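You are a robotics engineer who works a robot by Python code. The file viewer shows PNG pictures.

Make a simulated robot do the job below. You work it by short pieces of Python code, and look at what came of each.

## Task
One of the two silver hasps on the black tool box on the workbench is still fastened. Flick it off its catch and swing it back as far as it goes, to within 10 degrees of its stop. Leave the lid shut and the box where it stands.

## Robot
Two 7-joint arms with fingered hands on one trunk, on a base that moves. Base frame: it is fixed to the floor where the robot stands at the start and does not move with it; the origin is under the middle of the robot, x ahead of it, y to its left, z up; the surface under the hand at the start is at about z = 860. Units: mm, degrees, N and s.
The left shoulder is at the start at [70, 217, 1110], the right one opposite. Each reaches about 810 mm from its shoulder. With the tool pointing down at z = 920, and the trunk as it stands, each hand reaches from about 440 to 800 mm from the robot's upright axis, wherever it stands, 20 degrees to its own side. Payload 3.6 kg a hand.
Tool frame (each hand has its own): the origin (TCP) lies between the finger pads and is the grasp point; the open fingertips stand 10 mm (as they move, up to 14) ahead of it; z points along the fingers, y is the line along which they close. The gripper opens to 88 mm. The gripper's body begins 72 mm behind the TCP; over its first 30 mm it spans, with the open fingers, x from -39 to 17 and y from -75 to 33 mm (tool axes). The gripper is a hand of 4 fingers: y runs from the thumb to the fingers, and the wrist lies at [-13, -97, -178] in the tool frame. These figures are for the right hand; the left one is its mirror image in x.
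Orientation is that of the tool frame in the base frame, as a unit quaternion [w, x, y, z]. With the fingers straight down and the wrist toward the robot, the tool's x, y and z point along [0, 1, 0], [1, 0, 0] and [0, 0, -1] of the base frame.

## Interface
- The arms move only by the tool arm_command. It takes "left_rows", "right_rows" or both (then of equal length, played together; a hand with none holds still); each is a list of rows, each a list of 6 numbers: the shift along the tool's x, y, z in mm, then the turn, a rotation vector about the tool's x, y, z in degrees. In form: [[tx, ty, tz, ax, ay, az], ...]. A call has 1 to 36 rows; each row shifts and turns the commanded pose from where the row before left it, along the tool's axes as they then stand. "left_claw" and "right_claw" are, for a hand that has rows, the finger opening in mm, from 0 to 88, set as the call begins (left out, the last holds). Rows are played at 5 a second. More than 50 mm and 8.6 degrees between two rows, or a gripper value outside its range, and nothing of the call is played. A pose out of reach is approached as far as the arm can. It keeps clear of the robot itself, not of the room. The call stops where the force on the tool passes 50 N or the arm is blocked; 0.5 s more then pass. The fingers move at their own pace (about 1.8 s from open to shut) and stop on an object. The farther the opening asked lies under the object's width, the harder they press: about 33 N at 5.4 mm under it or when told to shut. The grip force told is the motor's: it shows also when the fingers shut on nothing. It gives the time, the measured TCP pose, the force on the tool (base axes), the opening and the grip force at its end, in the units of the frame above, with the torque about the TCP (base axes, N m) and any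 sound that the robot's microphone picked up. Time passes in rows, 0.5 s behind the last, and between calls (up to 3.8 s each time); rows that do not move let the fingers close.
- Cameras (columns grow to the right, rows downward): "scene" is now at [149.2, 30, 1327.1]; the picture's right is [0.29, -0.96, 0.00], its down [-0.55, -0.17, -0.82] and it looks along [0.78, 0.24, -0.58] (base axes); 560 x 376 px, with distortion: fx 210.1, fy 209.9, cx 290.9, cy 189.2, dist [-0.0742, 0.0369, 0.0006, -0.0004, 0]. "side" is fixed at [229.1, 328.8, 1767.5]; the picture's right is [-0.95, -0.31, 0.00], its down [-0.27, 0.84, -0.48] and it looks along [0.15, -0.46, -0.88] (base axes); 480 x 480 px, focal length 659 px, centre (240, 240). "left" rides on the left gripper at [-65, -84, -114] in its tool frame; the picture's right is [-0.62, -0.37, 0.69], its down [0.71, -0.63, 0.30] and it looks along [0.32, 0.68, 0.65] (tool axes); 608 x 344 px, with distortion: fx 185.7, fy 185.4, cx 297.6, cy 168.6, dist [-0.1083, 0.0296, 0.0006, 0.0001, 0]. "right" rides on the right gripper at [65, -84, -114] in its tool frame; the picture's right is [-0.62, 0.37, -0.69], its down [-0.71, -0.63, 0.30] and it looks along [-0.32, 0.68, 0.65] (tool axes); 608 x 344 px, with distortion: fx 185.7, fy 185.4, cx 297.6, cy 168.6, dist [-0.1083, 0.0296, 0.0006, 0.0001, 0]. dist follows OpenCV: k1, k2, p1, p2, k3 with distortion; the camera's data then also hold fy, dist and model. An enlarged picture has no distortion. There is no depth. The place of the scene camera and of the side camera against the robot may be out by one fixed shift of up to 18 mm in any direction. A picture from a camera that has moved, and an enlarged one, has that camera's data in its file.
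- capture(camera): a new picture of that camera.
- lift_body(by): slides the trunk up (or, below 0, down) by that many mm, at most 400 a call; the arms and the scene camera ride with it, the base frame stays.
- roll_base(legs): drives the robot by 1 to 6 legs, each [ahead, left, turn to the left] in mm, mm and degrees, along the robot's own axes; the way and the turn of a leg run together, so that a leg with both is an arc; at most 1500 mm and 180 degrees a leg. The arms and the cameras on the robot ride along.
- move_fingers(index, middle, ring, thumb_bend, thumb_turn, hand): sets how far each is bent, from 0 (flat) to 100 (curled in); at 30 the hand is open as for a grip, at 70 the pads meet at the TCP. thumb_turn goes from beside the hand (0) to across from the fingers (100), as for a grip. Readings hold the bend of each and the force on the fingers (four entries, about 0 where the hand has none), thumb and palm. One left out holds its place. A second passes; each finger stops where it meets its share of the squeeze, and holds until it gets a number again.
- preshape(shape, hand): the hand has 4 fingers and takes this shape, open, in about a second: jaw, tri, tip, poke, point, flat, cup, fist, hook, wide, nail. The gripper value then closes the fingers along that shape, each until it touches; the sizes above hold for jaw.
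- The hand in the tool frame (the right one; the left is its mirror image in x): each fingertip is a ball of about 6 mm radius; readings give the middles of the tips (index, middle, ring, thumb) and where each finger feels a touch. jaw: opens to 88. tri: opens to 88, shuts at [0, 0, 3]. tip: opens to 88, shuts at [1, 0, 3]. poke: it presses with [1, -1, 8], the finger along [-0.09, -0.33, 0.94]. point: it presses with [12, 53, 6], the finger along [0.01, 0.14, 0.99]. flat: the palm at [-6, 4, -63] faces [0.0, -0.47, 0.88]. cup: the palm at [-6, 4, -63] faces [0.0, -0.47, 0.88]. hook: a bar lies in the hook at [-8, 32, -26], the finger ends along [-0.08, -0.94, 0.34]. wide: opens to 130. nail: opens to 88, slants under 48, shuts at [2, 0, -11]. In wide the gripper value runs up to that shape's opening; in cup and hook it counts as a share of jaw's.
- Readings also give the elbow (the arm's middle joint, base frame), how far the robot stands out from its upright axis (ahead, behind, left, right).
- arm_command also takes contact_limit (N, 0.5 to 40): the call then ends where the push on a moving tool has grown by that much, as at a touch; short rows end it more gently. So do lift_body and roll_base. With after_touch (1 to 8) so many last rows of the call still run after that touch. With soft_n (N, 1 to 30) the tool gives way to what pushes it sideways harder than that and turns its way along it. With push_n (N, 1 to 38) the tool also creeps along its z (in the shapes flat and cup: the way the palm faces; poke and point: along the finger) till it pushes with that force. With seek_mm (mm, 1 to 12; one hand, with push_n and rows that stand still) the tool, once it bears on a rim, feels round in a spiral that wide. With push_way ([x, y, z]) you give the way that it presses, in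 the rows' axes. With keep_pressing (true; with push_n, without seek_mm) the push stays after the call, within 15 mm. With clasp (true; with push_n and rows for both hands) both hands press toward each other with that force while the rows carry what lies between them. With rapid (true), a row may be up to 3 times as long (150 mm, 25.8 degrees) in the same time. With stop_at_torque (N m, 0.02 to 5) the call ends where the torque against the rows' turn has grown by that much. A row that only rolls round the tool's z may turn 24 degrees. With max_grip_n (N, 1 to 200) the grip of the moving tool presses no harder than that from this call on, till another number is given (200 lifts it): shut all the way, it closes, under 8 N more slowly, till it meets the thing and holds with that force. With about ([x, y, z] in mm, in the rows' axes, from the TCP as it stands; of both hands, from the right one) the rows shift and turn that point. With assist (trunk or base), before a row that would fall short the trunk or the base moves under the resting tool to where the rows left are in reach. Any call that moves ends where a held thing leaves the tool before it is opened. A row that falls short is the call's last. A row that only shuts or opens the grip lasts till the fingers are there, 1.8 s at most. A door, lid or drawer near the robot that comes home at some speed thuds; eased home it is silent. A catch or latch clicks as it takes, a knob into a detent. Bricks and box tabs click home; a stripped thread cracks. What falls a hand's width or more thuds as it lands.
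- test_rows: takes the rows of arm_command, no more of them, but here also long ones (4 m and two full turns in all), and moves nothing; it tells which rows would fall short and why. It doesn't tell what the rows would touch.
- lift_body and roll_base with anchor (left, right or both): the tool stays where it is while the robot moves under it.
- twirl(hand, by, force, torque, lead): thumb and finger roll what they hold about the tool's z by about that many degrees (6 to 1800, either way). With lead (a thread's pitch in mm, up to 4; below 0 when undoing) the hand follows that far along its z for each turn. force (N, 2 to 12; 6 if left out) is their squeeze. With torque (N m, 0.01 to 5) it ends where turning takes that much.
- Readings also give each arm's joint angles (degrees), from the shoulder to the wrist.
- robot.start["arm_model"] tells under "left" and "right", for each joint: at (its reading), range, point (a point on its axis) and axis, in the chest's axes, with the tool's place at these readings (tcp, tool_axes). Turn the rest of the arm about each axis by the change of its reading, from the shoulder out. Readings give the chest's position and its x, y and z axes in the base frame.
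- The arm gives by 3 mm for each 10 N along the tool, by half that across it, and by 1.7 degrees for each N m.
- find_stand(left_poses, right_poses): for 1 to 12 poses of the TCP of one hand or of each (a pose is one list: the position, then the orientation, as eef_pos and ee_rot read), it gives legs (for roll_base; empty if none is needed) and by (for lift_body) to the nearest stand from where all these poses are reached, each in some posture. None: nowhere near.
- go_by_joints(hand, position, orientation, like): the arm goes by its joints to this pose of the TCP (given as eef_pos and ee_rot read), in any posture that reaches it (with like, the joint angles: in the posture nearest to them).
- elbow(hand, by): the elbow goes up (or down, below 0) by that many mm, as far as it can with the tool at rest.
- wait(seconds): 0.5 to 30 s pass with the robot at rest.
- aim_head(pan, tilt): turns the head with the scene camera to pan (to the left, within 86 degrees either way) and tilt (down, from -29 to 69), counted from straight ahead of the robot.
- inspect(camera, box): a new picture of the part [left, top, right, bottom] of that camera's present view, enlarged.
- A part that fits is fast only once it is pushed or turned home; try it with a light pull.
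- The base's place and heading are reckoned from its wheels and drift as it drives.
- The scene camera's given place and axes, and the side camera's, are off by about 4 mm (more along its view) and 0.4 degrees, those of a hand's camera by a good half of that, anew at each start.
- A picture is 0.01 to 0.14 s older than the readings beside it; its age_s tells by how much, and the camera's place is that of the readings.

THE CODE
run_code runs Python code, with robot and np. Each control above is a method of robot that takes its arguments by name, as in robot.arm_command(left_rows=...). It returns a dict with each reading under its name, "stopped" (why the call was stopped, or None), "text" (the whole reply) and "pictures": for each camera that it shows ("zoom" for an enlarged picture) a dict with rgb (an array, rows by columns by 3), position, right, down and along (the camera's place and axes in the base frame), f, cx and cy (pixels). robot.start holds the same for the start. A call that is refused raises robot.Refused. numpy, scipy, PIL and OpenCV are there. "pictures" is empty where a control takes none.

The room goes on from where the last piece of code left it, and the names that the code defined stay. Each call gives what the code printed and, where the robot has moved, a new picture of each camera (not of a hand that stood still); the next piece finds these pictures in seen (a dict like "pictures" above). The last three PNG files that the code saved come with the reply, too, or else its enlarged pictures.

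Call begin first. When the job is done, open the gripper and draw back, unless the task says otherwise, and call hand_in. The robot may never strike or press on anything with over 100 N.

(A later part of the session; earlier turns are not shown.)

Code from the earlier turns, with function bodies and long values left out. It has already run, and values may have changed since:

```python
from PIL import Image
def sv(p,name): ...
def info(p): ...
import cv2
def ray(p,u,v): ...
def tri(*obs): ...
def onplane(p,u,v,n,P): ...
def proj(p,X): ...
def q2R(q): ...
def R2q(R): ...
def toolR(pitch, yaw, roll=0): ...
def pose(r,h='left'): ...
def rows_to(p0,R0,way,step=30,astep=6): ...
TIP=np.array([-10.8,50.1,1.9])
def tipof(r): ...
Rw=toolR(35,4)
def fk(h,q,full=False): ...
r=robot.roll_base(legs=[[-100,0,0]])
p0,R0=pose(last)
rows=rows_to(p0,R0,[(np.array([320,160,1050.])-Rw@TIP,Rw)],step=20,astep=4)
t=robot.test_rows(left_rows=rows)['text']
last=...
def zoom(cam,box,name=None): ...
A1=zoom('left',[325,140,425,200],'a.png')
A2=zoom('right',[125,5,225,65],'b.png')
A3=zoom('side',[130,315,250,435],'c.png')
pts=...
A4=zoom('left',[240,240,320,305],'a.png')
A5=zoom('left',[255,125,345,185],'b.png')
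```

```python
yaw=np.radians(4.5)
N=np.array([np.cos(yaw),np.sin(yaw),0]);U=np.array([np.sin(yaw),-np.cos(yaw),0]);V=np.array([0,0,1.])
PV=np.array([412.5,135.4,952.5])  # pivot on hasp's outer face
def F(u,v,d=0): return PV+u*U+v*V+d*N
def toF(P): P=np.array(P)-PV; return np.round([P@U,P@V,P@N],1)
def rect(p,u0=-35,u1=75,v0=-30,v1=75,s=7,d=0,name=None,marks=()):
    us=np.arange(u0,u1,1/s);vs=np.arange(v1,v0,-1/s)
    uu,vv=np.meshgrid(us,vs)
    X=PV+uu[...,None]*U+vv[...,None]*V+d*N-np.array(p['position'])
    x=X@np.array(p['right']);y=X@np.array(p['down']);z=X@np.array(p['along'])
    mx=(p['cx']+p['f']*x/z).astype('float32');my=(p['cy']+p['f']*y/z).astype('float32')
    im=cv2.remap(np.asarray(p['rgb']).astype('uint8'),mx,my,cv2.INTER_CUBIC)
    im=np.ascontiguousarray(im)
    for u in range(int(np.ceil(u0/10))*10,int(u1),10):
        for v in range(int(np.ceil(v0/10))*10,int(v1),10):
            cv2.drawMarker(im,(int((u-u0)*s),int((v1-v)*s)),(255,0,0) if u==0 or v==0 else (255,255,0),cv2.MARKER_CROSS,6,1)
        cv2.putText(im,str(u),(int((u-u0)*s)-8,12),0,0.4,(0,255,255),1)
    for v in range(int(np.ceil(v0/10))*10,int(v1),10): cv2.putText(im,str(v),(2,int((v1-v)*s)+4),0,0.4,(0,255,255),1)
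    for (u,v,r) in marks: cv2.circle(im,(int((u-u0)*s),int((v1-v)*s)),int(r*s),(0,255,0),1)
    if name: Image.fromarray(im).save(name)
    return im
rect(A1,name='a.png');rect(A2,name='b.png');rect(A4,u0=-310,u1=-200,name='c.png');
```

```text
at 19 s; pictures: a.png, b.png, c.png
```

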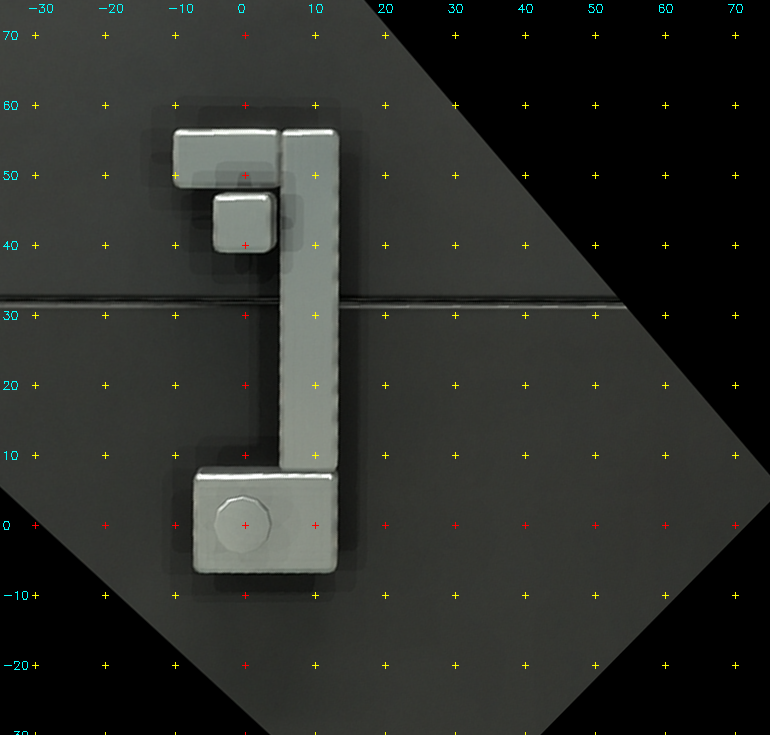

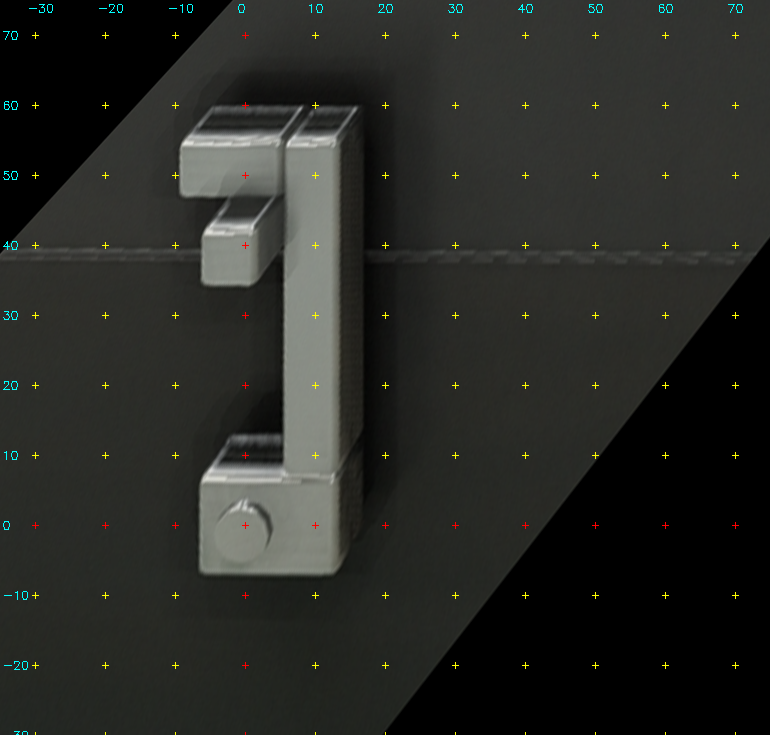

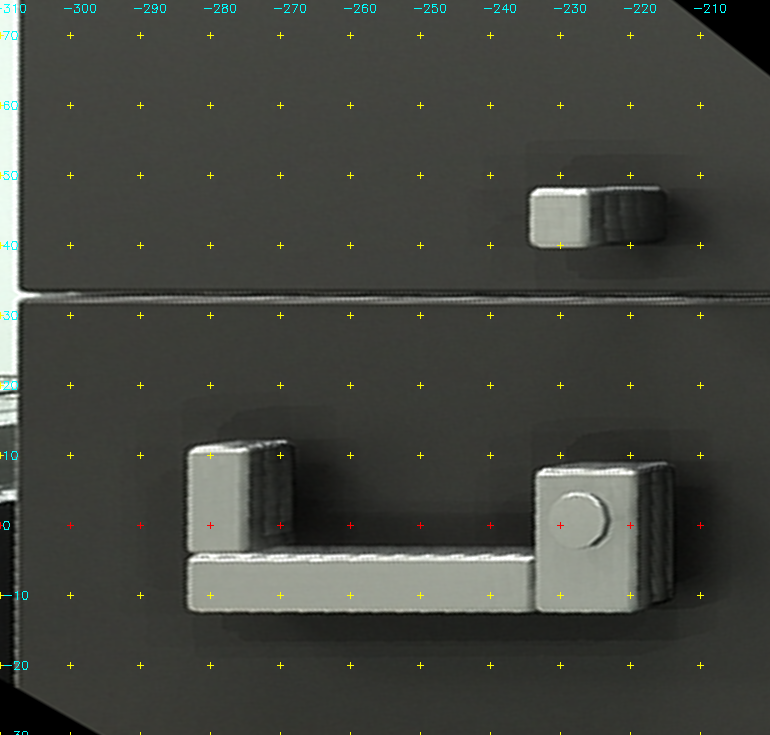

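```python
Rw=toolR(35,4.5)
def rep(r):
    print('tip',toF(tipof(r)),'F(u,v,n)',np.round([np.dot(r['left_contact_force'],a) for a in (U,V,N)],1),'fing',r['left_finger forces'],'tipT',r['left_fingertips'][0],'stop',r['stopped'], [l for l in r['text'].split('\n') if 'sound' in l.lower() or 'touch' in l.lower() or 'heard' in l.lower()])
def go(pts,step=10,R=None,**kw):
    global last
    R=Rw if R is None else R
    p0,R0=pose(last)
    rows=rows_to(p0,R0,[(F(*P)-R@TIP,R) for P in pts],step=step,astep=3)
    last=robot.arm_command(left_rows=rows,**kw);rep(last);return last
go([(-22,54,-45),(-22,54,-20)],step=8,contact_limit=4)
go([(-22,54,-20)])
def look(names=('a.png','b.png','c.png'),c=(15,30,0),hw=(55,45,45)):
    out=[]
    for cam,nm,h in zip(('left','right','side'),names,hw):
        p=robot.capture(camera=cam)['pictures'][cam]
        x,y=proj(p,F(*c))
        if cam=='side': x+=5;y-=15
        asp=1 if cam=='side' else 344/608
        H,W=p['rgb'].shape[:2]
        x=np.clip(x,h,W-h);y=np.clip(y,h*asp,H-h*asp)
        out.append(zoom(cam,[x-h,y-h*asp,x+h,y+h*asp],nm))
    return out
B=look(c=(0,35,0),hw=(90,55,45))
for p in B: print(proj(p,tipof(last)))
```

```text
tip [-24.3  49.9 -22.1] F(u,v,n) [-0.3 -1.  -0.8] fing [0.0, 0.1, 0.1, 0.0, 0.0, 0.1] tipT [-10.8, 50.1, 1.9] stop None []
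tip [-22.7  55.3 -19.3] F(u,v,n) [-1.1 -0.4 -0.7] fing [0.0, 0.1, 0.0, 0.1, 0.0, 0.1] tipT [-10.8, 50.1, 1.9] stop None []
[184.88187402 187.73731833]
[177.08934382  16.31483785]
[255.40123088 412.59593042]
at 24 s; pictures: scene, left, side, a.png, b.png, c.png
```

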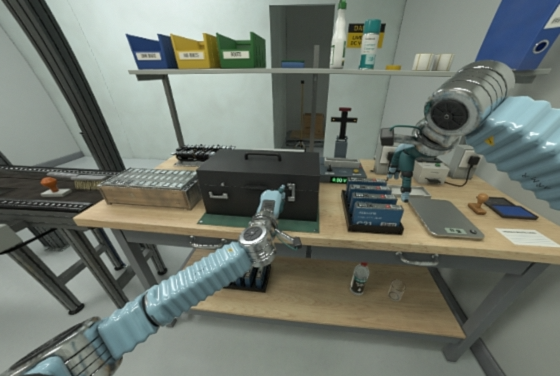

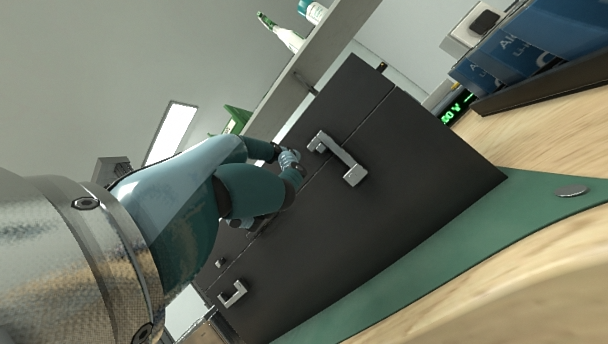

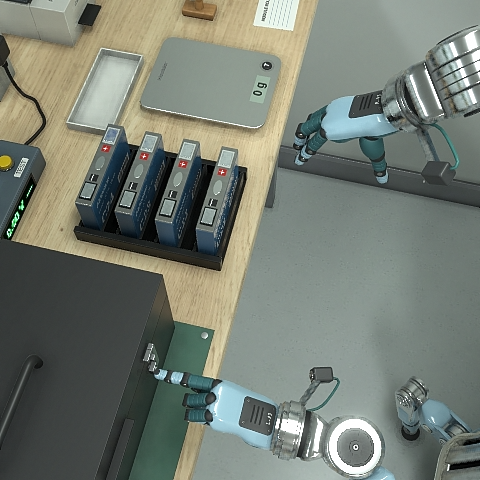

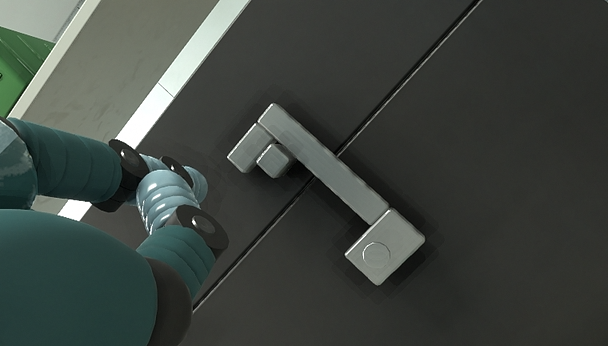

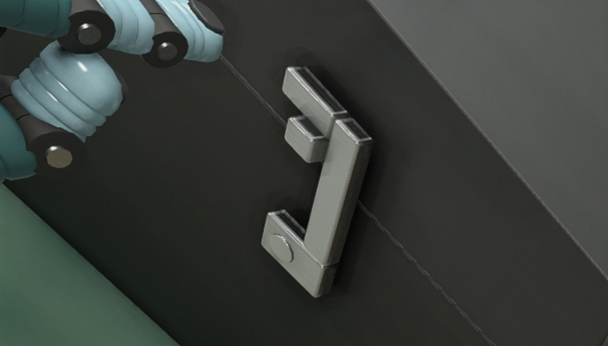

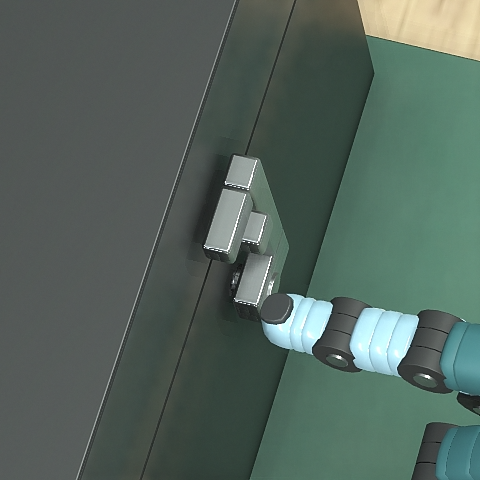

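```python
print(last['text'])
for p in B: info(p)
print('tip read',tipof(last))
print('tip L-R',tri((B[0],187,186),(B[1],202,39)))
print('pivot L-R',tri((B[0],376,255),(B[1],281,249)))
print('pivot L-L',tri((B[0],376,255),(A1,347,265)))
print('hookTopFL L-R',tri((B[0],227,156),(B[1],287,68)))
print('armTopFR L-R',tri((B[0],274,102),(B[1],358,144)))
print('tip L-S',tri((B[0],187,186),(B[2],284,323)),'hook L-S',tri((B[0],227,156),(B[2],230,254)))
print('tip R-S',tri((B[1],202,39),(B[2],284,323)),'hook R-S',tri((B[1],287,68),(B[2],230,254)))
C1=zoom('right',[125,0,195,40],'a.png');print(proj(C1,tipof(last)))
C0=zoom('left',[275,125,345,165],'b.png');print(proj(C0,tipof(last)))
C2=zoom('scene',[265,175,310,205],'c.png');print(proj(C2,tipof(last)))
```

```text
time: 23.9
left_eef_pos: [360.3, 165.0, 968.0]
left_ee_rot: [0.311, 0.602, 0.652, 0.34]
left_contact_force: [-0.8, 1.0, -0.4]
left_torque: [0.01, 0.02, 0.06]
left_width: 0.0
left_finger_force: 0.1
left_shape: point
left_bend: [29.0, 100.0, 100.0, 98.0, 87.0]
left_finger forces: [0.0, 0.1, 0.0, 0.1, 0.0, 0.1]
left_fingertips: [[-10.8, 50.1, 1.9], [8.2, -5.7, -48.2], [20.2, -8.2, -52.2], [-14.1, 26.2, -22.0]]
left_joint angles: [40.0, 38.4, -48.3, 102.7, -28.6, -50.9, 76.4]
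left_elbow: [-82.0, 373.3, 942.2]
right_eef_pos: [257.5, -119.2, 1115.2]
right_ee_rot: [0.0, 0.705, 0.709, -0.001]
right_contact_force: [-0.5, 0.1, 0.1]
right_torque: [-0.02, 0.04, 0.02]
right_width: 87.6
right_finger_force: 0.0
right_shape: jaw
right_bend: [30.0, 30.0, 30.0, 30.0, 97.0]
right_finger forces: [0.0, 0.1, 0.1, 0.0, 0.0, 0.0]
right_fingertips: [[5.8, 49.4, 2.1], [-8.8, 50.0, 2.9], [-23.1, 49.5, -0.6], [0.0, -49.8, 0.6]]
right_joint angles: [92.3, 36.8, -61.5, 95.0, -116.7, 97.6, -130.5]
right_elbow: [-3.3, -359.1, 1131.7]
left joints allow a turn about the tool's z of: [90.0, -100.0]
trunk travel left (down, up): [-600.0, 340.0]
robot x, y, heading: [-311.3, 0.5, 0.6]
stands out: [711.0, 323.0, 450.0, 440.0]
chest position: [-311.3, 0.6, 1108.2]
chest axes: [[1.0, 0.0045, -0.0001], [-0.0045, 1.0, 0.0002], [0.0001, -0.0002, 1.0]]
head pan, tilt: [10.0, 30.0]
{'position': [226.0, 90.2, 962.6], 'right': [0.4034, -0.5866, -0.7023], 'down': [-0.168, 0.7071, -0.687], 'along': [0.8995, 0.3951, 0.1866], 'f': 594.9, 'cx': 197.7, 'cy': 226.5, 'age_s': 0.03}
{'position': [173.8, -56.6, 1227.7], 'right': [0.3709, -0.6189, 0.6923], 'down': [-0.6275, -0.7166, -0.3045], 'along': [0.6846, -0.3215, -0.6542], 'f': 854.7, 'cx': 952.1, 'cy': 863.7, 'age_s': 0.017}
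{'position': [229.2, 328.8, 1767.5], 'right': [-0.9518, -0.3068, 0.0], 'down': [-0.2692, 0.8353, -0.4793], 'along': [0.147, -0.4562, -0.8776], 'f': 3516.8, 'cx': 720.0, 'cy': -394.7, 'age_s': 0.035}
tip read [ 391.46845341  156.56285935 1007.84472575]
tip L-R (array([ 393.5,  154.2, 1007.1]), [2.3, 2.3])
pivot L-R (array([412. , 136. , 951.8]), [0.8, 0.8])
pivot L-L (array([412. , 136.3, 952.4]), [0.5, 0.5])
hookTopFL L-R (array([ 410.7,  144.7, 1008. ]), [1.1, 1.1])
armTopFR L-R (array([ 412.8,  122.2, 1007.8]), [0.6, 0.6])
tip L-S (array([ 389.3,  145.3, 1009.1]), [9.2, 9.2]) hook L-S (array([ 406.9,  135.1, 1009.9]), [9.6, 9.6])
tip R-S (array([ 387.4,  140.7, 1017.6]), [3.8, 3.8]) hook R-S (array([ 403.1,  131.2, 1020. ]), [4.8, 4.8])
[183.00635473  26.65524379]
[162.84241629 273.31049535]
[175.02197085 183.57342164]
at 24 s; pictures: a.png, b.png, c.png
```

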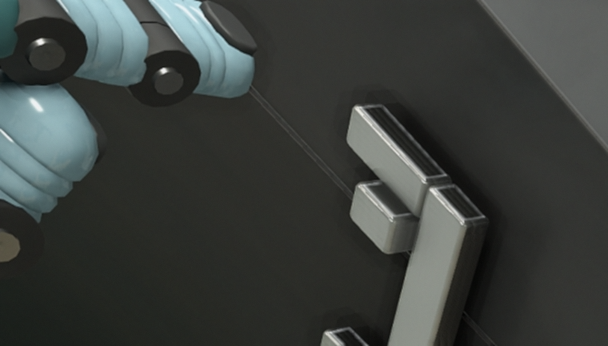

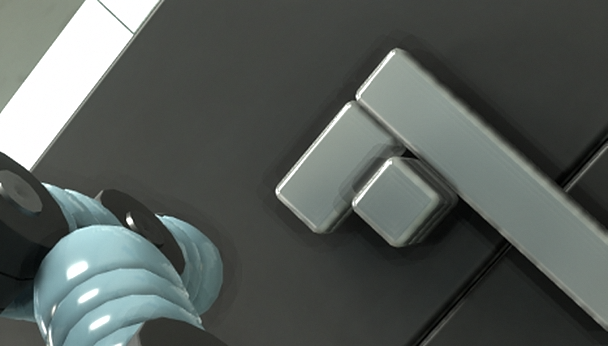

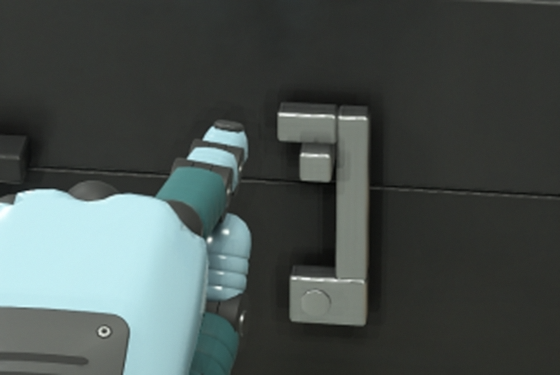

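```python
go([(-23,55,-6)],step=2,contact_limit=2.5)
def nudge(du,dv,dn,n=1,**kw):
    global last
    p,R=pose(last);d=R.T@(du*U+dv*V+dn*N)/n
    last=robot.arm_command(left_rows=[[float(d[0]),float(d[1]),float(d[2]),0,0,0]]*n,**kw);rep(last);return last
for i in range(10):
    r=nudge(0,0,1.0)
    if r['left_finger forces'][0]>0.4 or r['stopped']: break
print(r['text'])
B=look(c=(0,35,0),hw=(90,55,45))
```

```text
tip [-20.3  56.   -5.5] F(u,v,n) [ 0.2  0.2 -0.4] fing [0.1, 0.0, 0.0, 0.1, 0.1, 0.0] tipT [-10.8, 50.1, 1.9] stop None []
tip [-20.2  56.   -5.2] F(u,v,n) [-0.6  0.5 -0.1] fing [0.0, 0.1, 0.0, 0.1, 0.1, 0.0] tipT [-10.8, 50.1, 1.9] stop None []
tip [-20.9  56.8  -1.8] F(u,v,n) [ 0.4  0.5 -0.4] fing [0.0, 0.0, 0.0, 0.0, 0.0, 0.1] tipT [-10.8, 50.1, 1.9] stop None []
tip [-21.   56.4  -3. ] F(u,v,n) [-1.   0.   1.4] fing [0.0, 0.1, 0.0, 0.1, 0.0, 0.0] tipT [-10.8, 50.1, 1.9] stop None []
tip [-22.   54.5  -2. ] F(u,v,n) [-0.7 -0.1 -1.3] fing [0.0, 0.1, 0.0, 0.0, 0.1, 0.1] tipT [-10.8, 50.1, 1.9] stop None []
tip [-21.6  56.2  -1.5] F(u,v,n) [-0.7  0.  -0.3] fing [0.0, 0.0, 0.0, 0.0, 0.1, 0.0] tipT [-10.8, 50.1, 1.9] stop None []
tip [-21.3  57.3  -0.1] F(u,v,n) [ 0.4 -0.3 -0.2] fing [0.0, 0.0, 0.0, 0.0, 0.1, 0.1] tipT [-10.8, 50.1, 1.9] stop None []
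tip [-20.8  57.2   1. ] F(u,v,n) [ 0.6  0.5 -0.5] fing [0.2, 0.0, 0.1, 0.0, 0.0, 0.0] tipT [-10.8, 50.1, 1.9] stop None []
tip [-20.9  56.8   0.4] F(u,v,n) [ 0.6 -0.8 -1.3] fing [1.8, 0.0, 0.1, 0.1, 0.0, 0.0] tipT [-10.7, 48.8, 1.7] stop None ['left_touch: [[-8.6, 54.9, 4.9], -, -, -]']
time: 29.8
left_eef_pos: [381.2, 164.7, 970.2]
left_ee_rot: [0.315, 0.603, 0.65, 0.339]
left_contact_force: [-1.2, -0.7, -0.8]
left_torque: [0.01, -0.05, -0.01]
left_width: 0.0
left_finger_force: 0.1
left_shape: point
left_bend: [29.0, 100.0, 100.0, 98.0, 87.0]
left_finger forces: [1.8, 0.0, 0.1, 0.1, 0.0, 0.0]
left_fingertips: [[-10.7, 48.8, 1.7], [8.2, -5.7, -48.2], [20.2, -8.2, -52.2], [-14.1, 26.2, -22.0]]
left_touch: [[-8.6, 54.9, 4.9], -, -, -]
left_joint angles: [42.3, 36.2, -48.8, 97.2, -29.1, -47.8, 77.4]
left_elbow: [-71.3, 368.9, 949.3]
right_eef_pos: [256.4, -119.0, 1115.0]
right_ee_rot: [0.0, 0.705, 0.709, -0.001]
right_contact_force: [-0.5, 0.5, -1.2]
right_torque: [0.0, -0.01, -0.03]
right_width: 87.6
right_finger_force: 0.0
right_shape: jaw
right_bend: [30.0, 30.0, 30.0, 30.0, 97.0]
right_finger forces: [0.0, 0.1, 0.0, 0.1, 0.0, 0.0]
right_fingertips: [[5.8, 49.4, 2.1], [-8.8, 50.0, 2.9], [-23.1, 49.5, -0.6], [0.0, -49.8, 0.6]]
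right_joint angles: [92.0, 37.0, -61.6, 95.3, -116.9, 97.4, -130.4]
right_elbow: [-4.1, -362.4, 1132.1]
left joints allow a turn about the tool's z of: [90.0, -100.0]
trunk travel left (down, up): [-600.0, 340.0]
robot x, y, heading: [-311.3, 0.5, 0.6]
stands out: [731.0, 323.0, 442.0, 440.0]
chest position: [-311.0, 0.8, 1110.4]
chest axes: [[1.0, 0.0045, 0.0003], [-0.0045, 1.0, 0.0001], [-0.0003, -0.0001, 1.0]]
head pan, tilt: [10.0, 30.0]
at 30 s; pictures: scene, left, side, a.png, b.png, c.png
```

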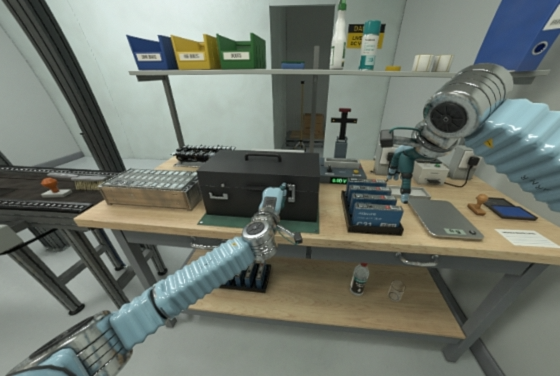

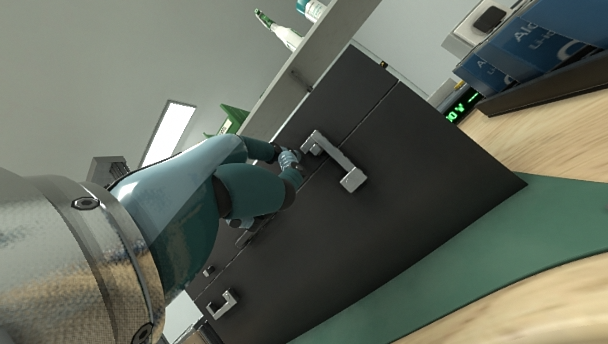

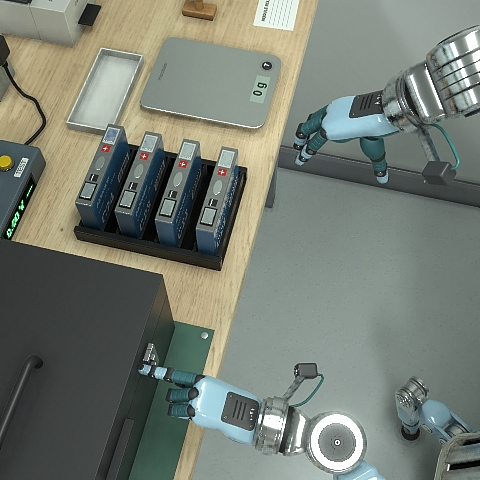

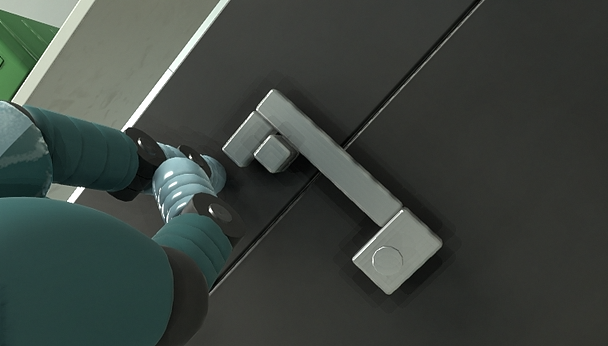

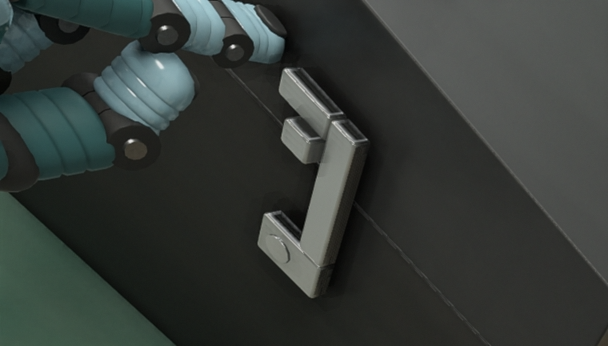

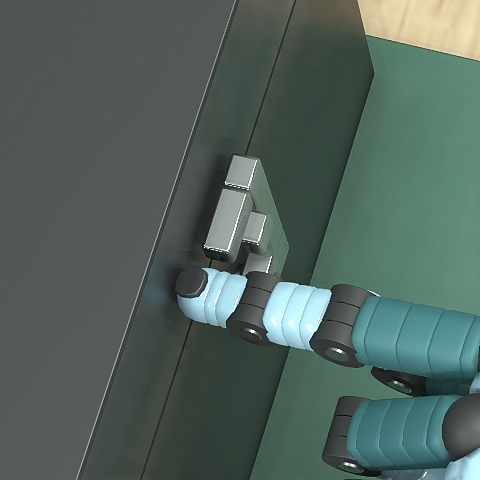

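```python
nudge(0,-2.5,-1.8)
for i in range(7):
    r=nudge(1.5,0.15,0)
    if r['left_finger forces'][0]>5 or r['stopped']: break
B=look(c=(0,35,0),hw=(90,55,45))
```

```text
tip [-20.1  58.9   0.2] F(u,v,n) [-0.   0.1 -0.4] fing [0.1, 0.1, 0.0, 0.1, 0.1, 0.1] tipT [-11.7, 53.3, -1.9] stop None []
tip [-20.6  56.1  -0.8] F(u,v,n) [-0.3 -0.2 -1.3] fing [0.9, 0.1, 0.1, 0.0, 0.0, 0.1] tipT [-10.7, 52.0, 0.1] stop None ['left_touch: [[-8.5, 57.3, 5.5], -, -, -]']
tip [-18.2  56.6  -0.7] F(u,v,n) [ 0.2  0.6 -1.4] fing [0.5, 0.1, 0.1, 0.1, 0.0, 0.0] tipT [-10.4, 52.4, -0.4] stop None ['left_touch: [[-7.9, 57.9, 4.4], -, -, -]']
tip [-18.3  57.5  -1.2] F(u,v,n) [-0.8  0.3 -1.3] fing [0.6, 0.1, 0.0, 0.0, 0.0, 0.1] tipT [-10.4, 52.4, -0.4] stop None ['left_touch: [[-9.3, 58.2, 4.8], -, -, -]']
tip [-15.7  58.5  -0.1] F(u,v,n) [-0.6  0.  -0.8] fing [0.7, 0.1, 0.1, 0.0, 0.0, 0.1] tipT [-11.0, 51.9, -0.4] stop None ['left_touch: [[-12.6, 54.6, 3.4], -, -, -]']
tip [-12.5  57.9   0.7] F(u,v,n) [-0.5  0.1 -0.5] fing [0.8, 0.0, 0.1, 0.0, 0.1, 0.0] tipT [-12.4, 53.5, 0.8] stop None ['left_touch: [[-12.9, 55.7, 1.5], -, -, -]']
tip [-10.8  58.2   1.2] F(u,v,n) [0.  0.  0.2] fing [1.1, 0.0, 0.0, 0.1, 0.1, 0.0] tipT [-12.4, 53.5, 0.8] stop None ['left_touch: [[-11.1, 57.4, 3.5], -, -, -]']
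tip [-10.8  58.9  -0.3] F(u,v,n) [-0.2  0.8 -3. ] fing [2.0, 0.1, 0.0, 0.0, 0.0, 0.1] tipT [-11.5, 52.3, 1.1] stop None ['left_touch: [[-9.8, 57.1, 4.5], -, -, -]']
at 35 s; pictures: scene, left, side, a.png, b.png, c.png
```

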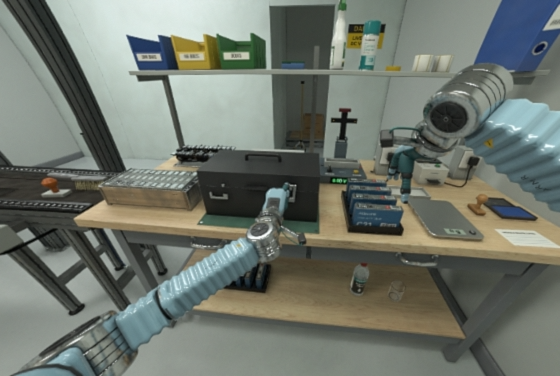

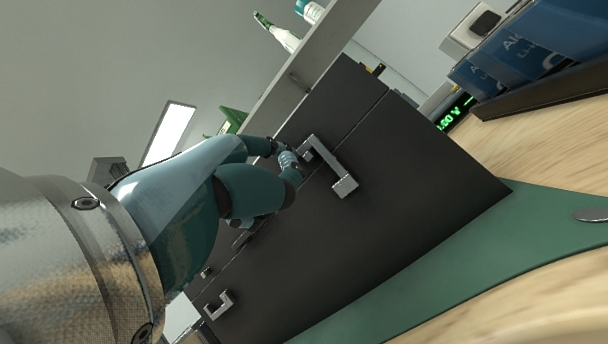

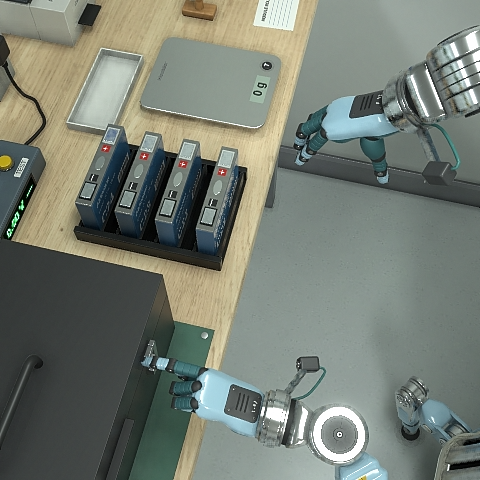

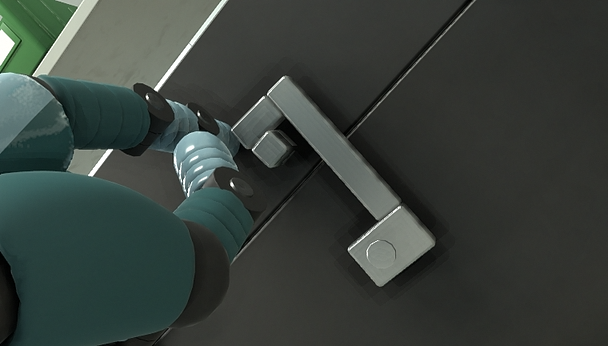

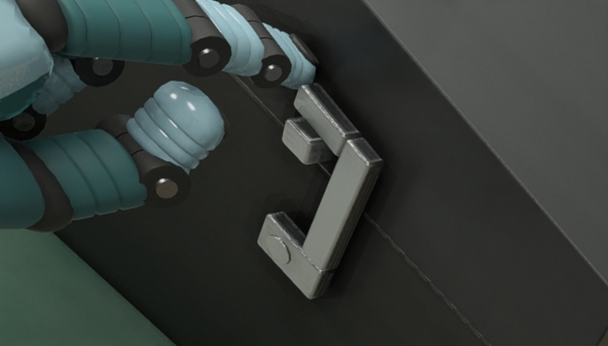

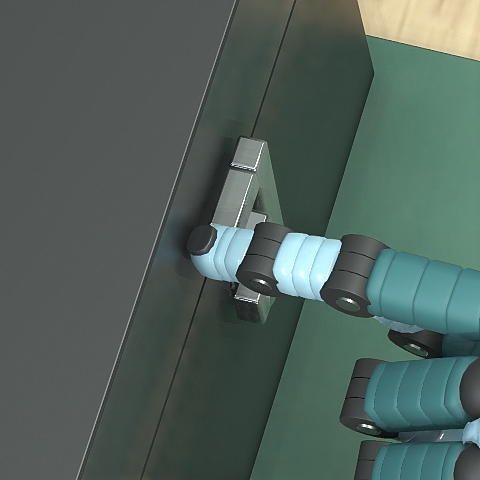

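```python
nudge(0,0,-1.5)
for i in range(7):
    r=nudge(2.5,0.5-0.12*i,0)
    if r['left_finger forces'][0]>5 or r['stopped']: break
B=look(c=(10,35,0),hw=(100,55,45))
rect(B[0],name='a.png',marks=[(*toF(tipof(last))[:2],6)]);
```

```text
tip [-10.7  59.2  -0.7] F(u,v,n) [ 0.2 -0.1 -0.2] fing [0.2, 0.0, 0.0, 0.0, 0.0, 0.1] tipT [-12.4, 53.9, -0.5] stop None []
tip [-10.9  58.4  -1.3] F(u,v,n) [-1.1 -0.5  0.1] fing [0.3, 0.1, 0.0, 0.0, 0.1, 0.1] tipT [-10.7, 51.7, 0.2] stop None ['left_touch: [[-17.2, 52.4, -0.3], -, -, -]']
tip [-6.3 58.4 -1. ] F(u,v,n) [-0.4  0.4  0.6] fing [0.3, 0.0, 0.1, 0.1, 0.1, 0.0] tipT [-10.9, 53.0, 0.8] stop None []
tip [-2.8 59.9  0.1] F(u,v,n) [-0.5  0.9  0. ] fing [0.4, 0.1, 0.0, 0.0, 0.0, 0.0] tipT [-11.0, 52.9, -0.1] stop None ['left_touch: [[-16.1, 51.3, 0.8], -, -, -]']
tip [-1.4 59.6 -0.2] F(u,v,n) [-0.4  0.6  0.7] fing [0.4, 0.1, 0.0, 0.0, 0.0, 0.0] tipT [-12.6, 53.5, 0.5] stop None ['left_touch: [[-15.9, 51.7, 1.4], -, -, -]']
tip [ 1.5 58.7 -2.7] F(u,v,n) [-0.4  0.1 -0.6] fing [0.4, 0.0, 0.1, 0.0, 0.0, 0.0] tipT [-10.6, 51.5, 0.4] stop None ['left_touch: [[-16.3, 51.1, 0.6], -, -, -]']
tip [ 4.3 60.  -3.3] F(u,v,n) [ 0.9 -0.3 -0.7] fing [0.1, 0.0, 0.0, 0.1, 0.0, 0.0] tipT [-11.8, 52.9, -0.3] stop None []
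tip [ 6.6 59.8 -1.3] F(u,v,n) [0.1 0.9 0.8] fing [0.3, 0.0, 0.0, 0.0, 0.0, 0.1] tipT [-11.1, 53.5, 0.1] stop None ['left_touch: [[-16.0, 50.7, 0.1], -, -, -]']
at 40 s; pictures: scene, left, side, b.png, c.png, a.png
```

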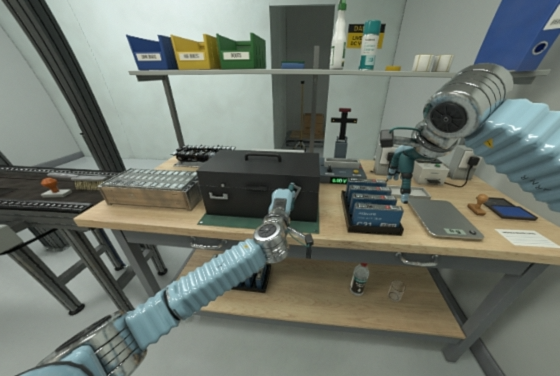

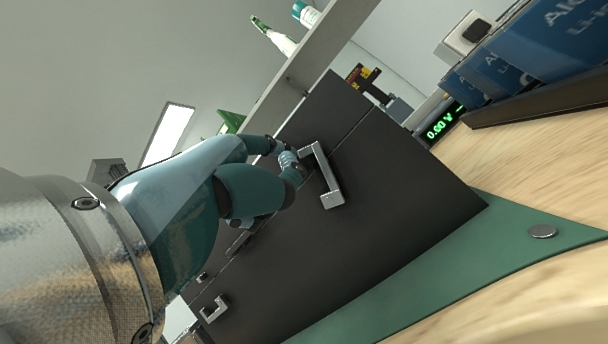

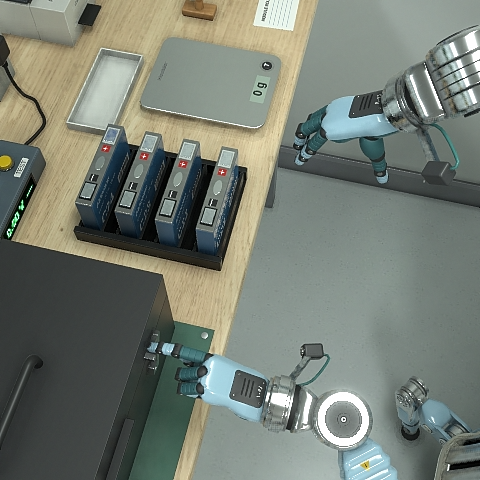

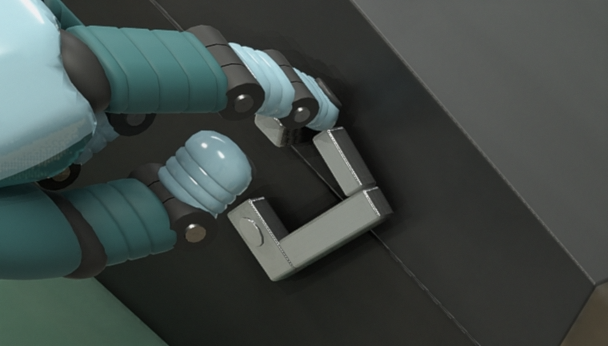

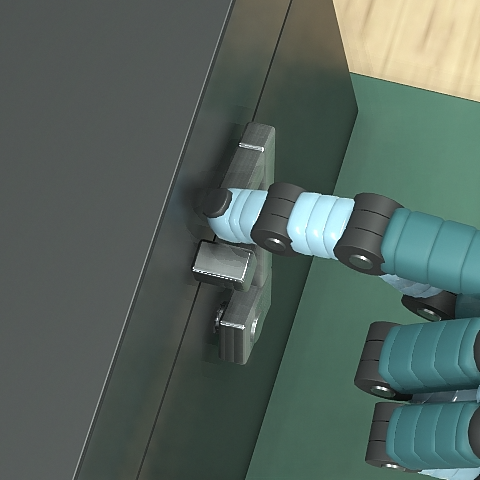

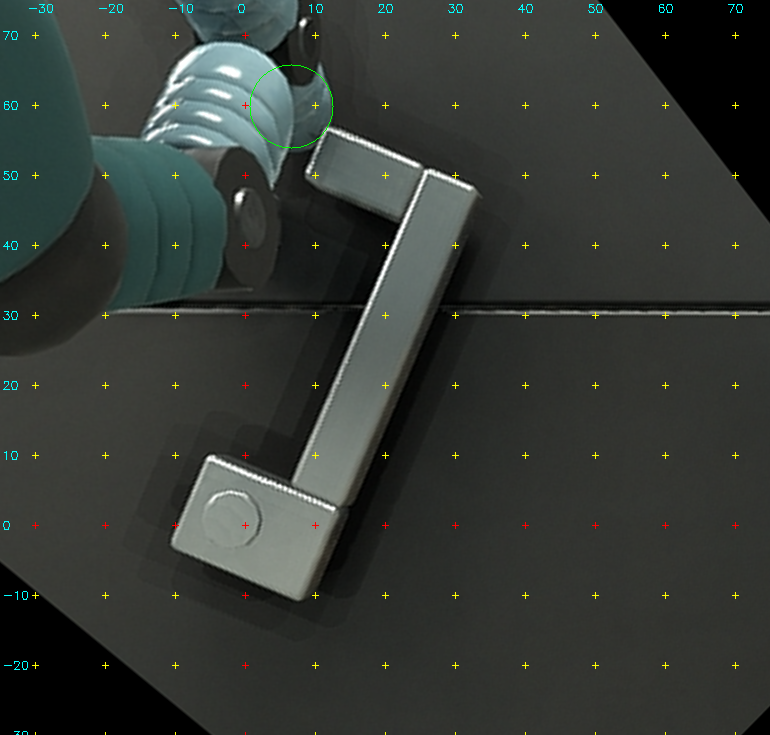

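```python
cur=np.array([6.5,59.5])
def arc(pol,**kw):
    global last,cur
    p,R=pose(last);rows=[]
    for a,rad in pol:
        t=rad*np.array([np.sin(np.radians(a)),np.cos(np.radians(a))]);d=t-cur;cur=t
        rows.append([float(x) for x in R.T@(d[0]*U+d[1]*V)]+[0,0,0])
    last=robot.arm_command(left_rows=rows,**kw);rep(last);return last
for seg in ([(8,58.5),(10,57.3),(12,56.3),(14,55.5),(16,55.2)],[(a,55) for a in (19,22,25,28,31)],[(a,55) for a in (34,37,40,43)]):
    r=arc(seg,contact_limit=5)
    if r['left_finger forces'][0]>3 or r['stopped']: break
B=look(c=(20,25,0),hw=(100,55,45))
rect(B[0],name='a.png',marks=[(*toF(tipof(last))[:2],6)]);
```

```text
tip [16.3 53.9 -1.7] F(u,v,n) [-0.1 -0.3  0.1] fing [0.2, 0.1, 0.0, 0.0, 0.1, 0.1] tipT [-12.3, 53.5, -0.2] stop None []
tip [29.6 47.7 -1.1] F(u,v,n) [-0.2 -0.4  1.1] fing [0.3, 0.0, 0.1, 0.0, 0.0, 0.0] tipT [-12.3, 53.5, -0.2] stop None []
tip [38.7 39.8 -1.7] F(u,v,n) [-0.6 -0.1 -1. ] fing [0.3, 0.0, 0.0, 0.1, 0.0, 0.0] tipT [-12.3, 53.5, -0.2] stop None []
at 44 s; pictures: scene, left, side, b.png, c.png, a.png
```

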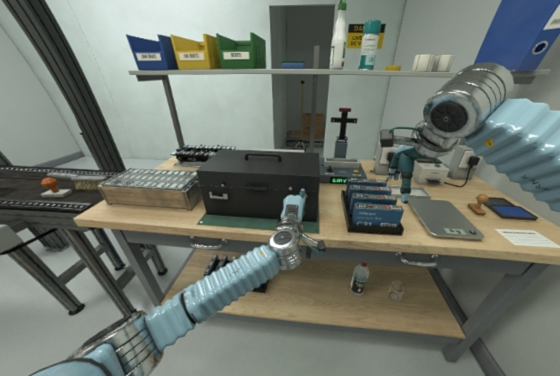

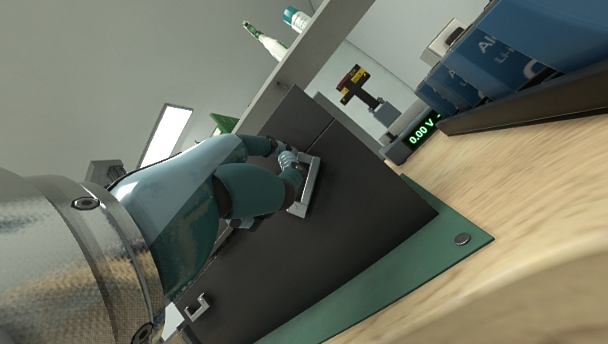

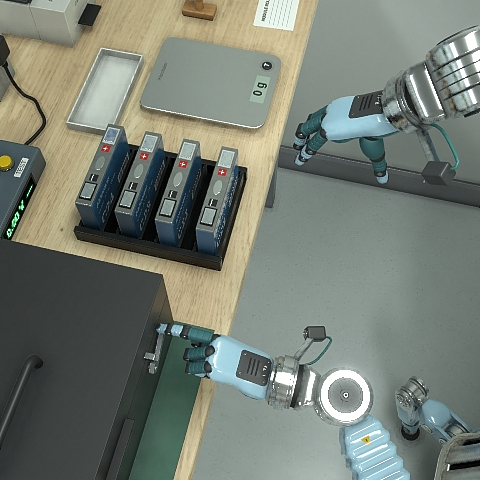

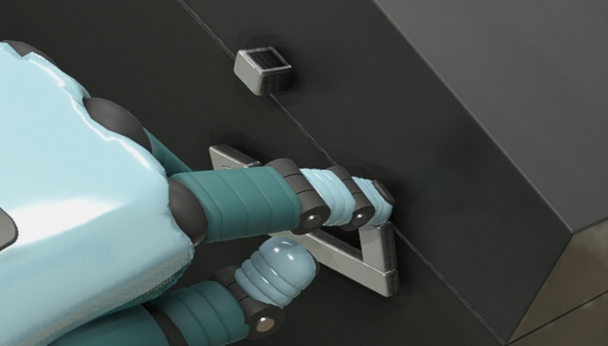

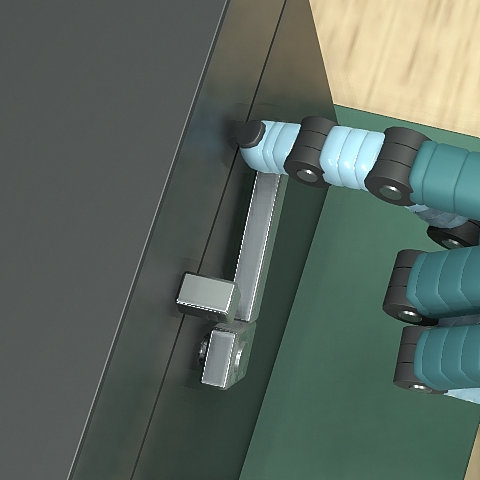

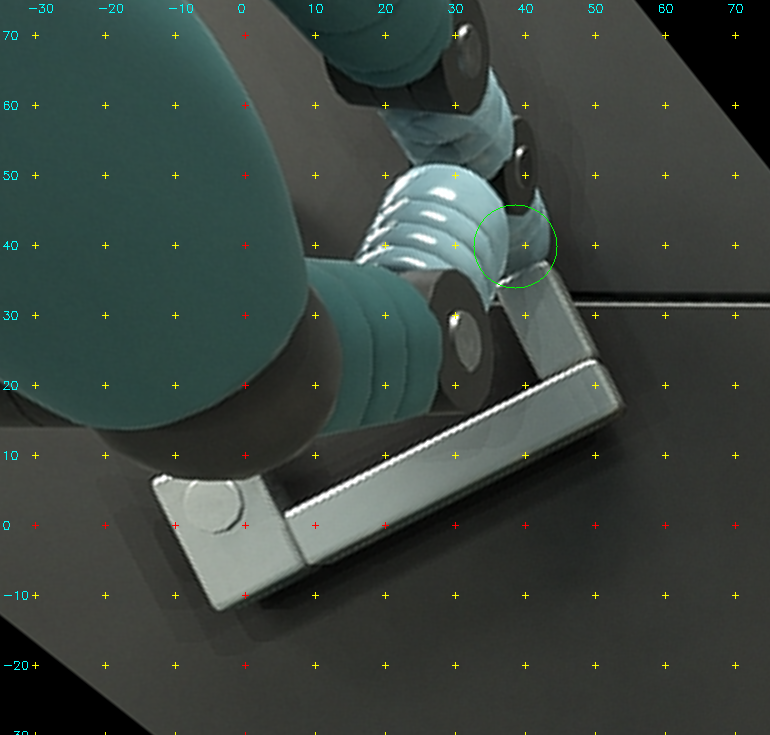

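```python
r=arc([(46,54),(49,53),(52,52.5),(55,52),(58,51.5),(61,51)],contact_limit=5)
a=61
while a<84 and r['left_finger forces'][0]<2.5 and not r['stopped']:
    a+=2; print(a,end=' '); r=arc([(a,51)])
B=look(c=(25,10,0),hw=(100,55,45))
rect(B[0],name='a.png',v0=-45,v1=60,marks=[(*toF(tipof(last))[:2],6)]);
```

```text
tip [44.6 22.4 -1.3] F(u,v,n) [-0.1  0.6 -0.8] fing [0.3, 0.1, 0.1, 0.0, 0.0, 0.0] tipT [-12.1, 51.6, -0.1] stop None []
63 tip [46.2 20.8 -2.2] F(u,v,n) [ 0.2  0.2 -0.2] fing [0.3, 0.0, 0.0, 0.0, 0.0, 0.0] tipT [-12.1, 51.6, -0.1] stop None []
65 tip [48.5 20.1 -2. ] F(u,v,n) [-0.4  0.1  0.3] fing [0.3, 0.1, 0.0, 0.1, 0.0, 0.0] tipT [-12.1, 51.6, -0.1] stop None []
67 tip [46.9 19.5 -1.1] F(u,v,n) [ 0.3  0.6 -0.5] fing [0.2, 0.0, 0.0, 0.1, 0.0, 0.0] tipT [-12.1, 51.6, -0.1] stop None []
69 tip [48.6 18.9 -1.5] F(u,v,n) [ 0.5  0.9 -0. ] fing [0.3, 0.0, 0.0, 0.1, 0.0, 0.0] tipT [-11.8, 52.8, 0.0] stop None []
71 tip [48.7 15.7 -2.1] F(u,v,n) [-0.3 -0.1 -0.3] fing [0.6, 0.0, 0.0, 0.1, 0.0, 0.0] tipT [-11.8, 52.8, 0.0] stop None ['left_touch: [[-12.3, 48.9, 2.4], -, -, -]']
73 tip [49.1 16.7 -3.3] F(u,v,n) [-0.7  1.6 -0.4] fing [1.6, 0.0, 0.1, 0.0, 0.0, 0.1] tipT [-11.8, 54.1, -1.1] stop None ['left_touch: [[-11.1, 50.7, 1.8], -, -, -]']
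75 tip [49.9 16.2 -1.5] F(u,v,n) [-0.7  3.8 -0.1] fing [3.2, 0.0, 0.1, 0.0, 0.0, 0.0] tipT [-10.5, 54.1, 0.4] stop None ['left_touch: [[-11.1, 51.1, 1.9], -, -, -]']
at 50 s; pictures: scene, left, side, b.png, c.png, a.png
```

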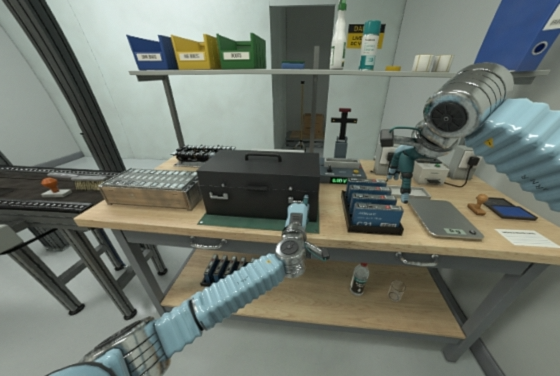

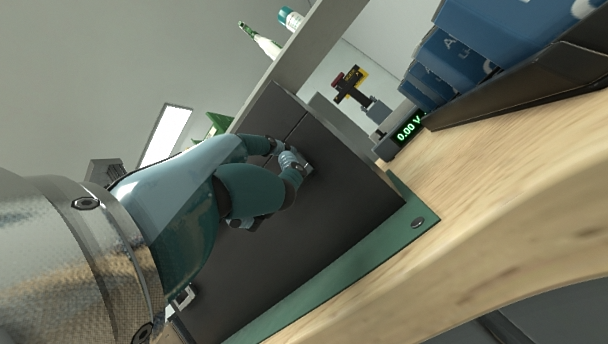

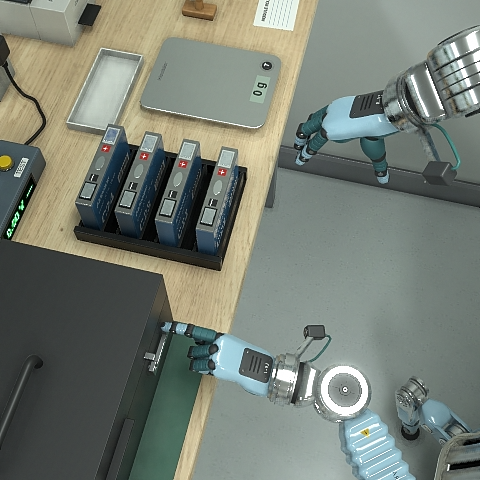

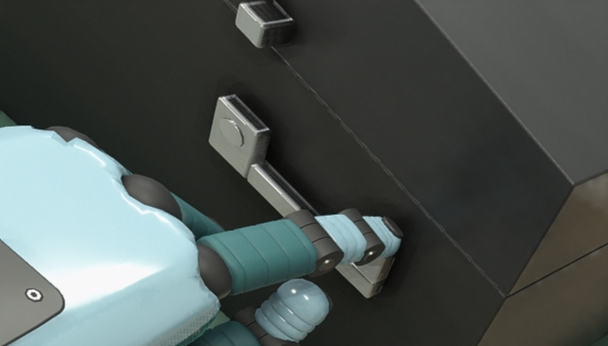

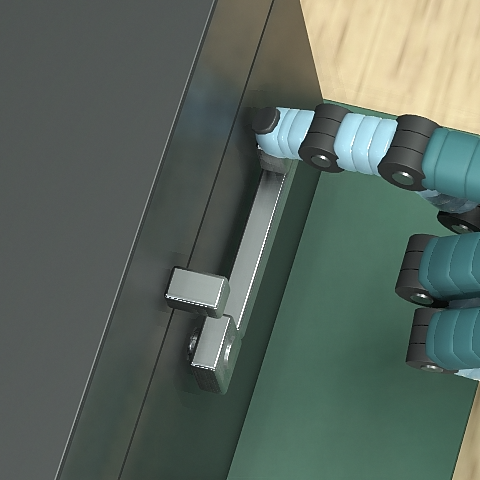

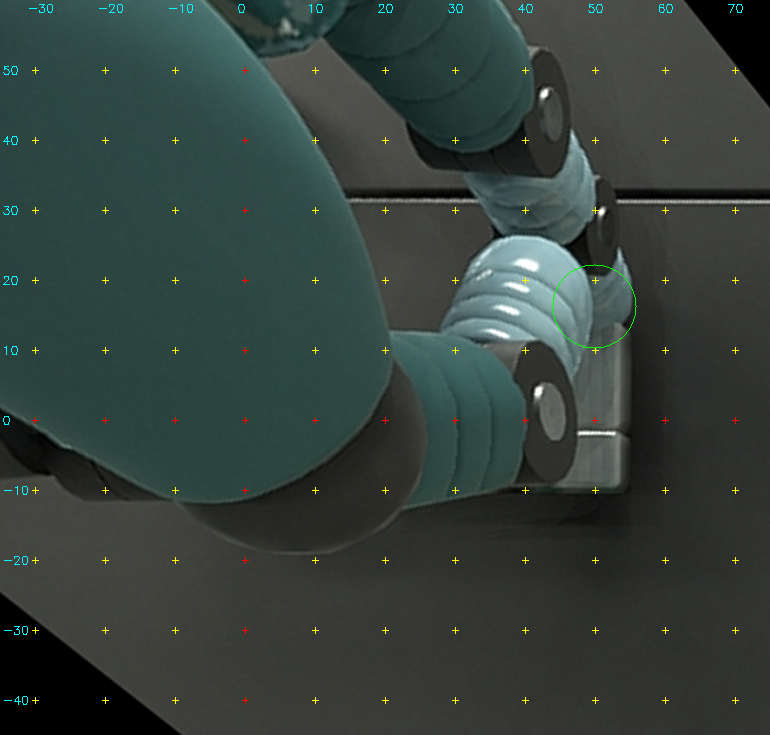

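```python
nudge(0,10,-1,n=4)
nudge(0,10,-40,n=5)
go([(-25,95,-90)],step=12)
B=look(c=(20,15,0),hw=(70,55,50))
rect(B[0],name='a.png',v0=-40,v1=65);
D=zoom('scene',[190,140,335,237],'b.png')
```

```text
tip [52.  19.7 -3.6] F(u,v,n) [ 0.7  0.3 -0.7] fing [0.1, 0.0, 0.1, 0.1, 0.0, 0.1] tipT [-12.6, 49.8, 1.1] stop None []
tip [ 49.6  33.9 -41.2] F(u,v,n) [-0.5 -0.1  0.9] fing [0.0, 0.1, 0.0, 0.0, 0.0, 0.0] tipT [-11.9, 51.6, 0.3] stop None []
tip [-23.   94.2 -91.6] F(u,v,n) [0.  0.  0.5] fing [0.0, 0.0, 0.0, 0.0, 0.0, 0.0] tipT [-11.9, 51.6, 0.3] stop None []
at 55 s; pictures: scene, left, side, c.png, a.png, b.png
```

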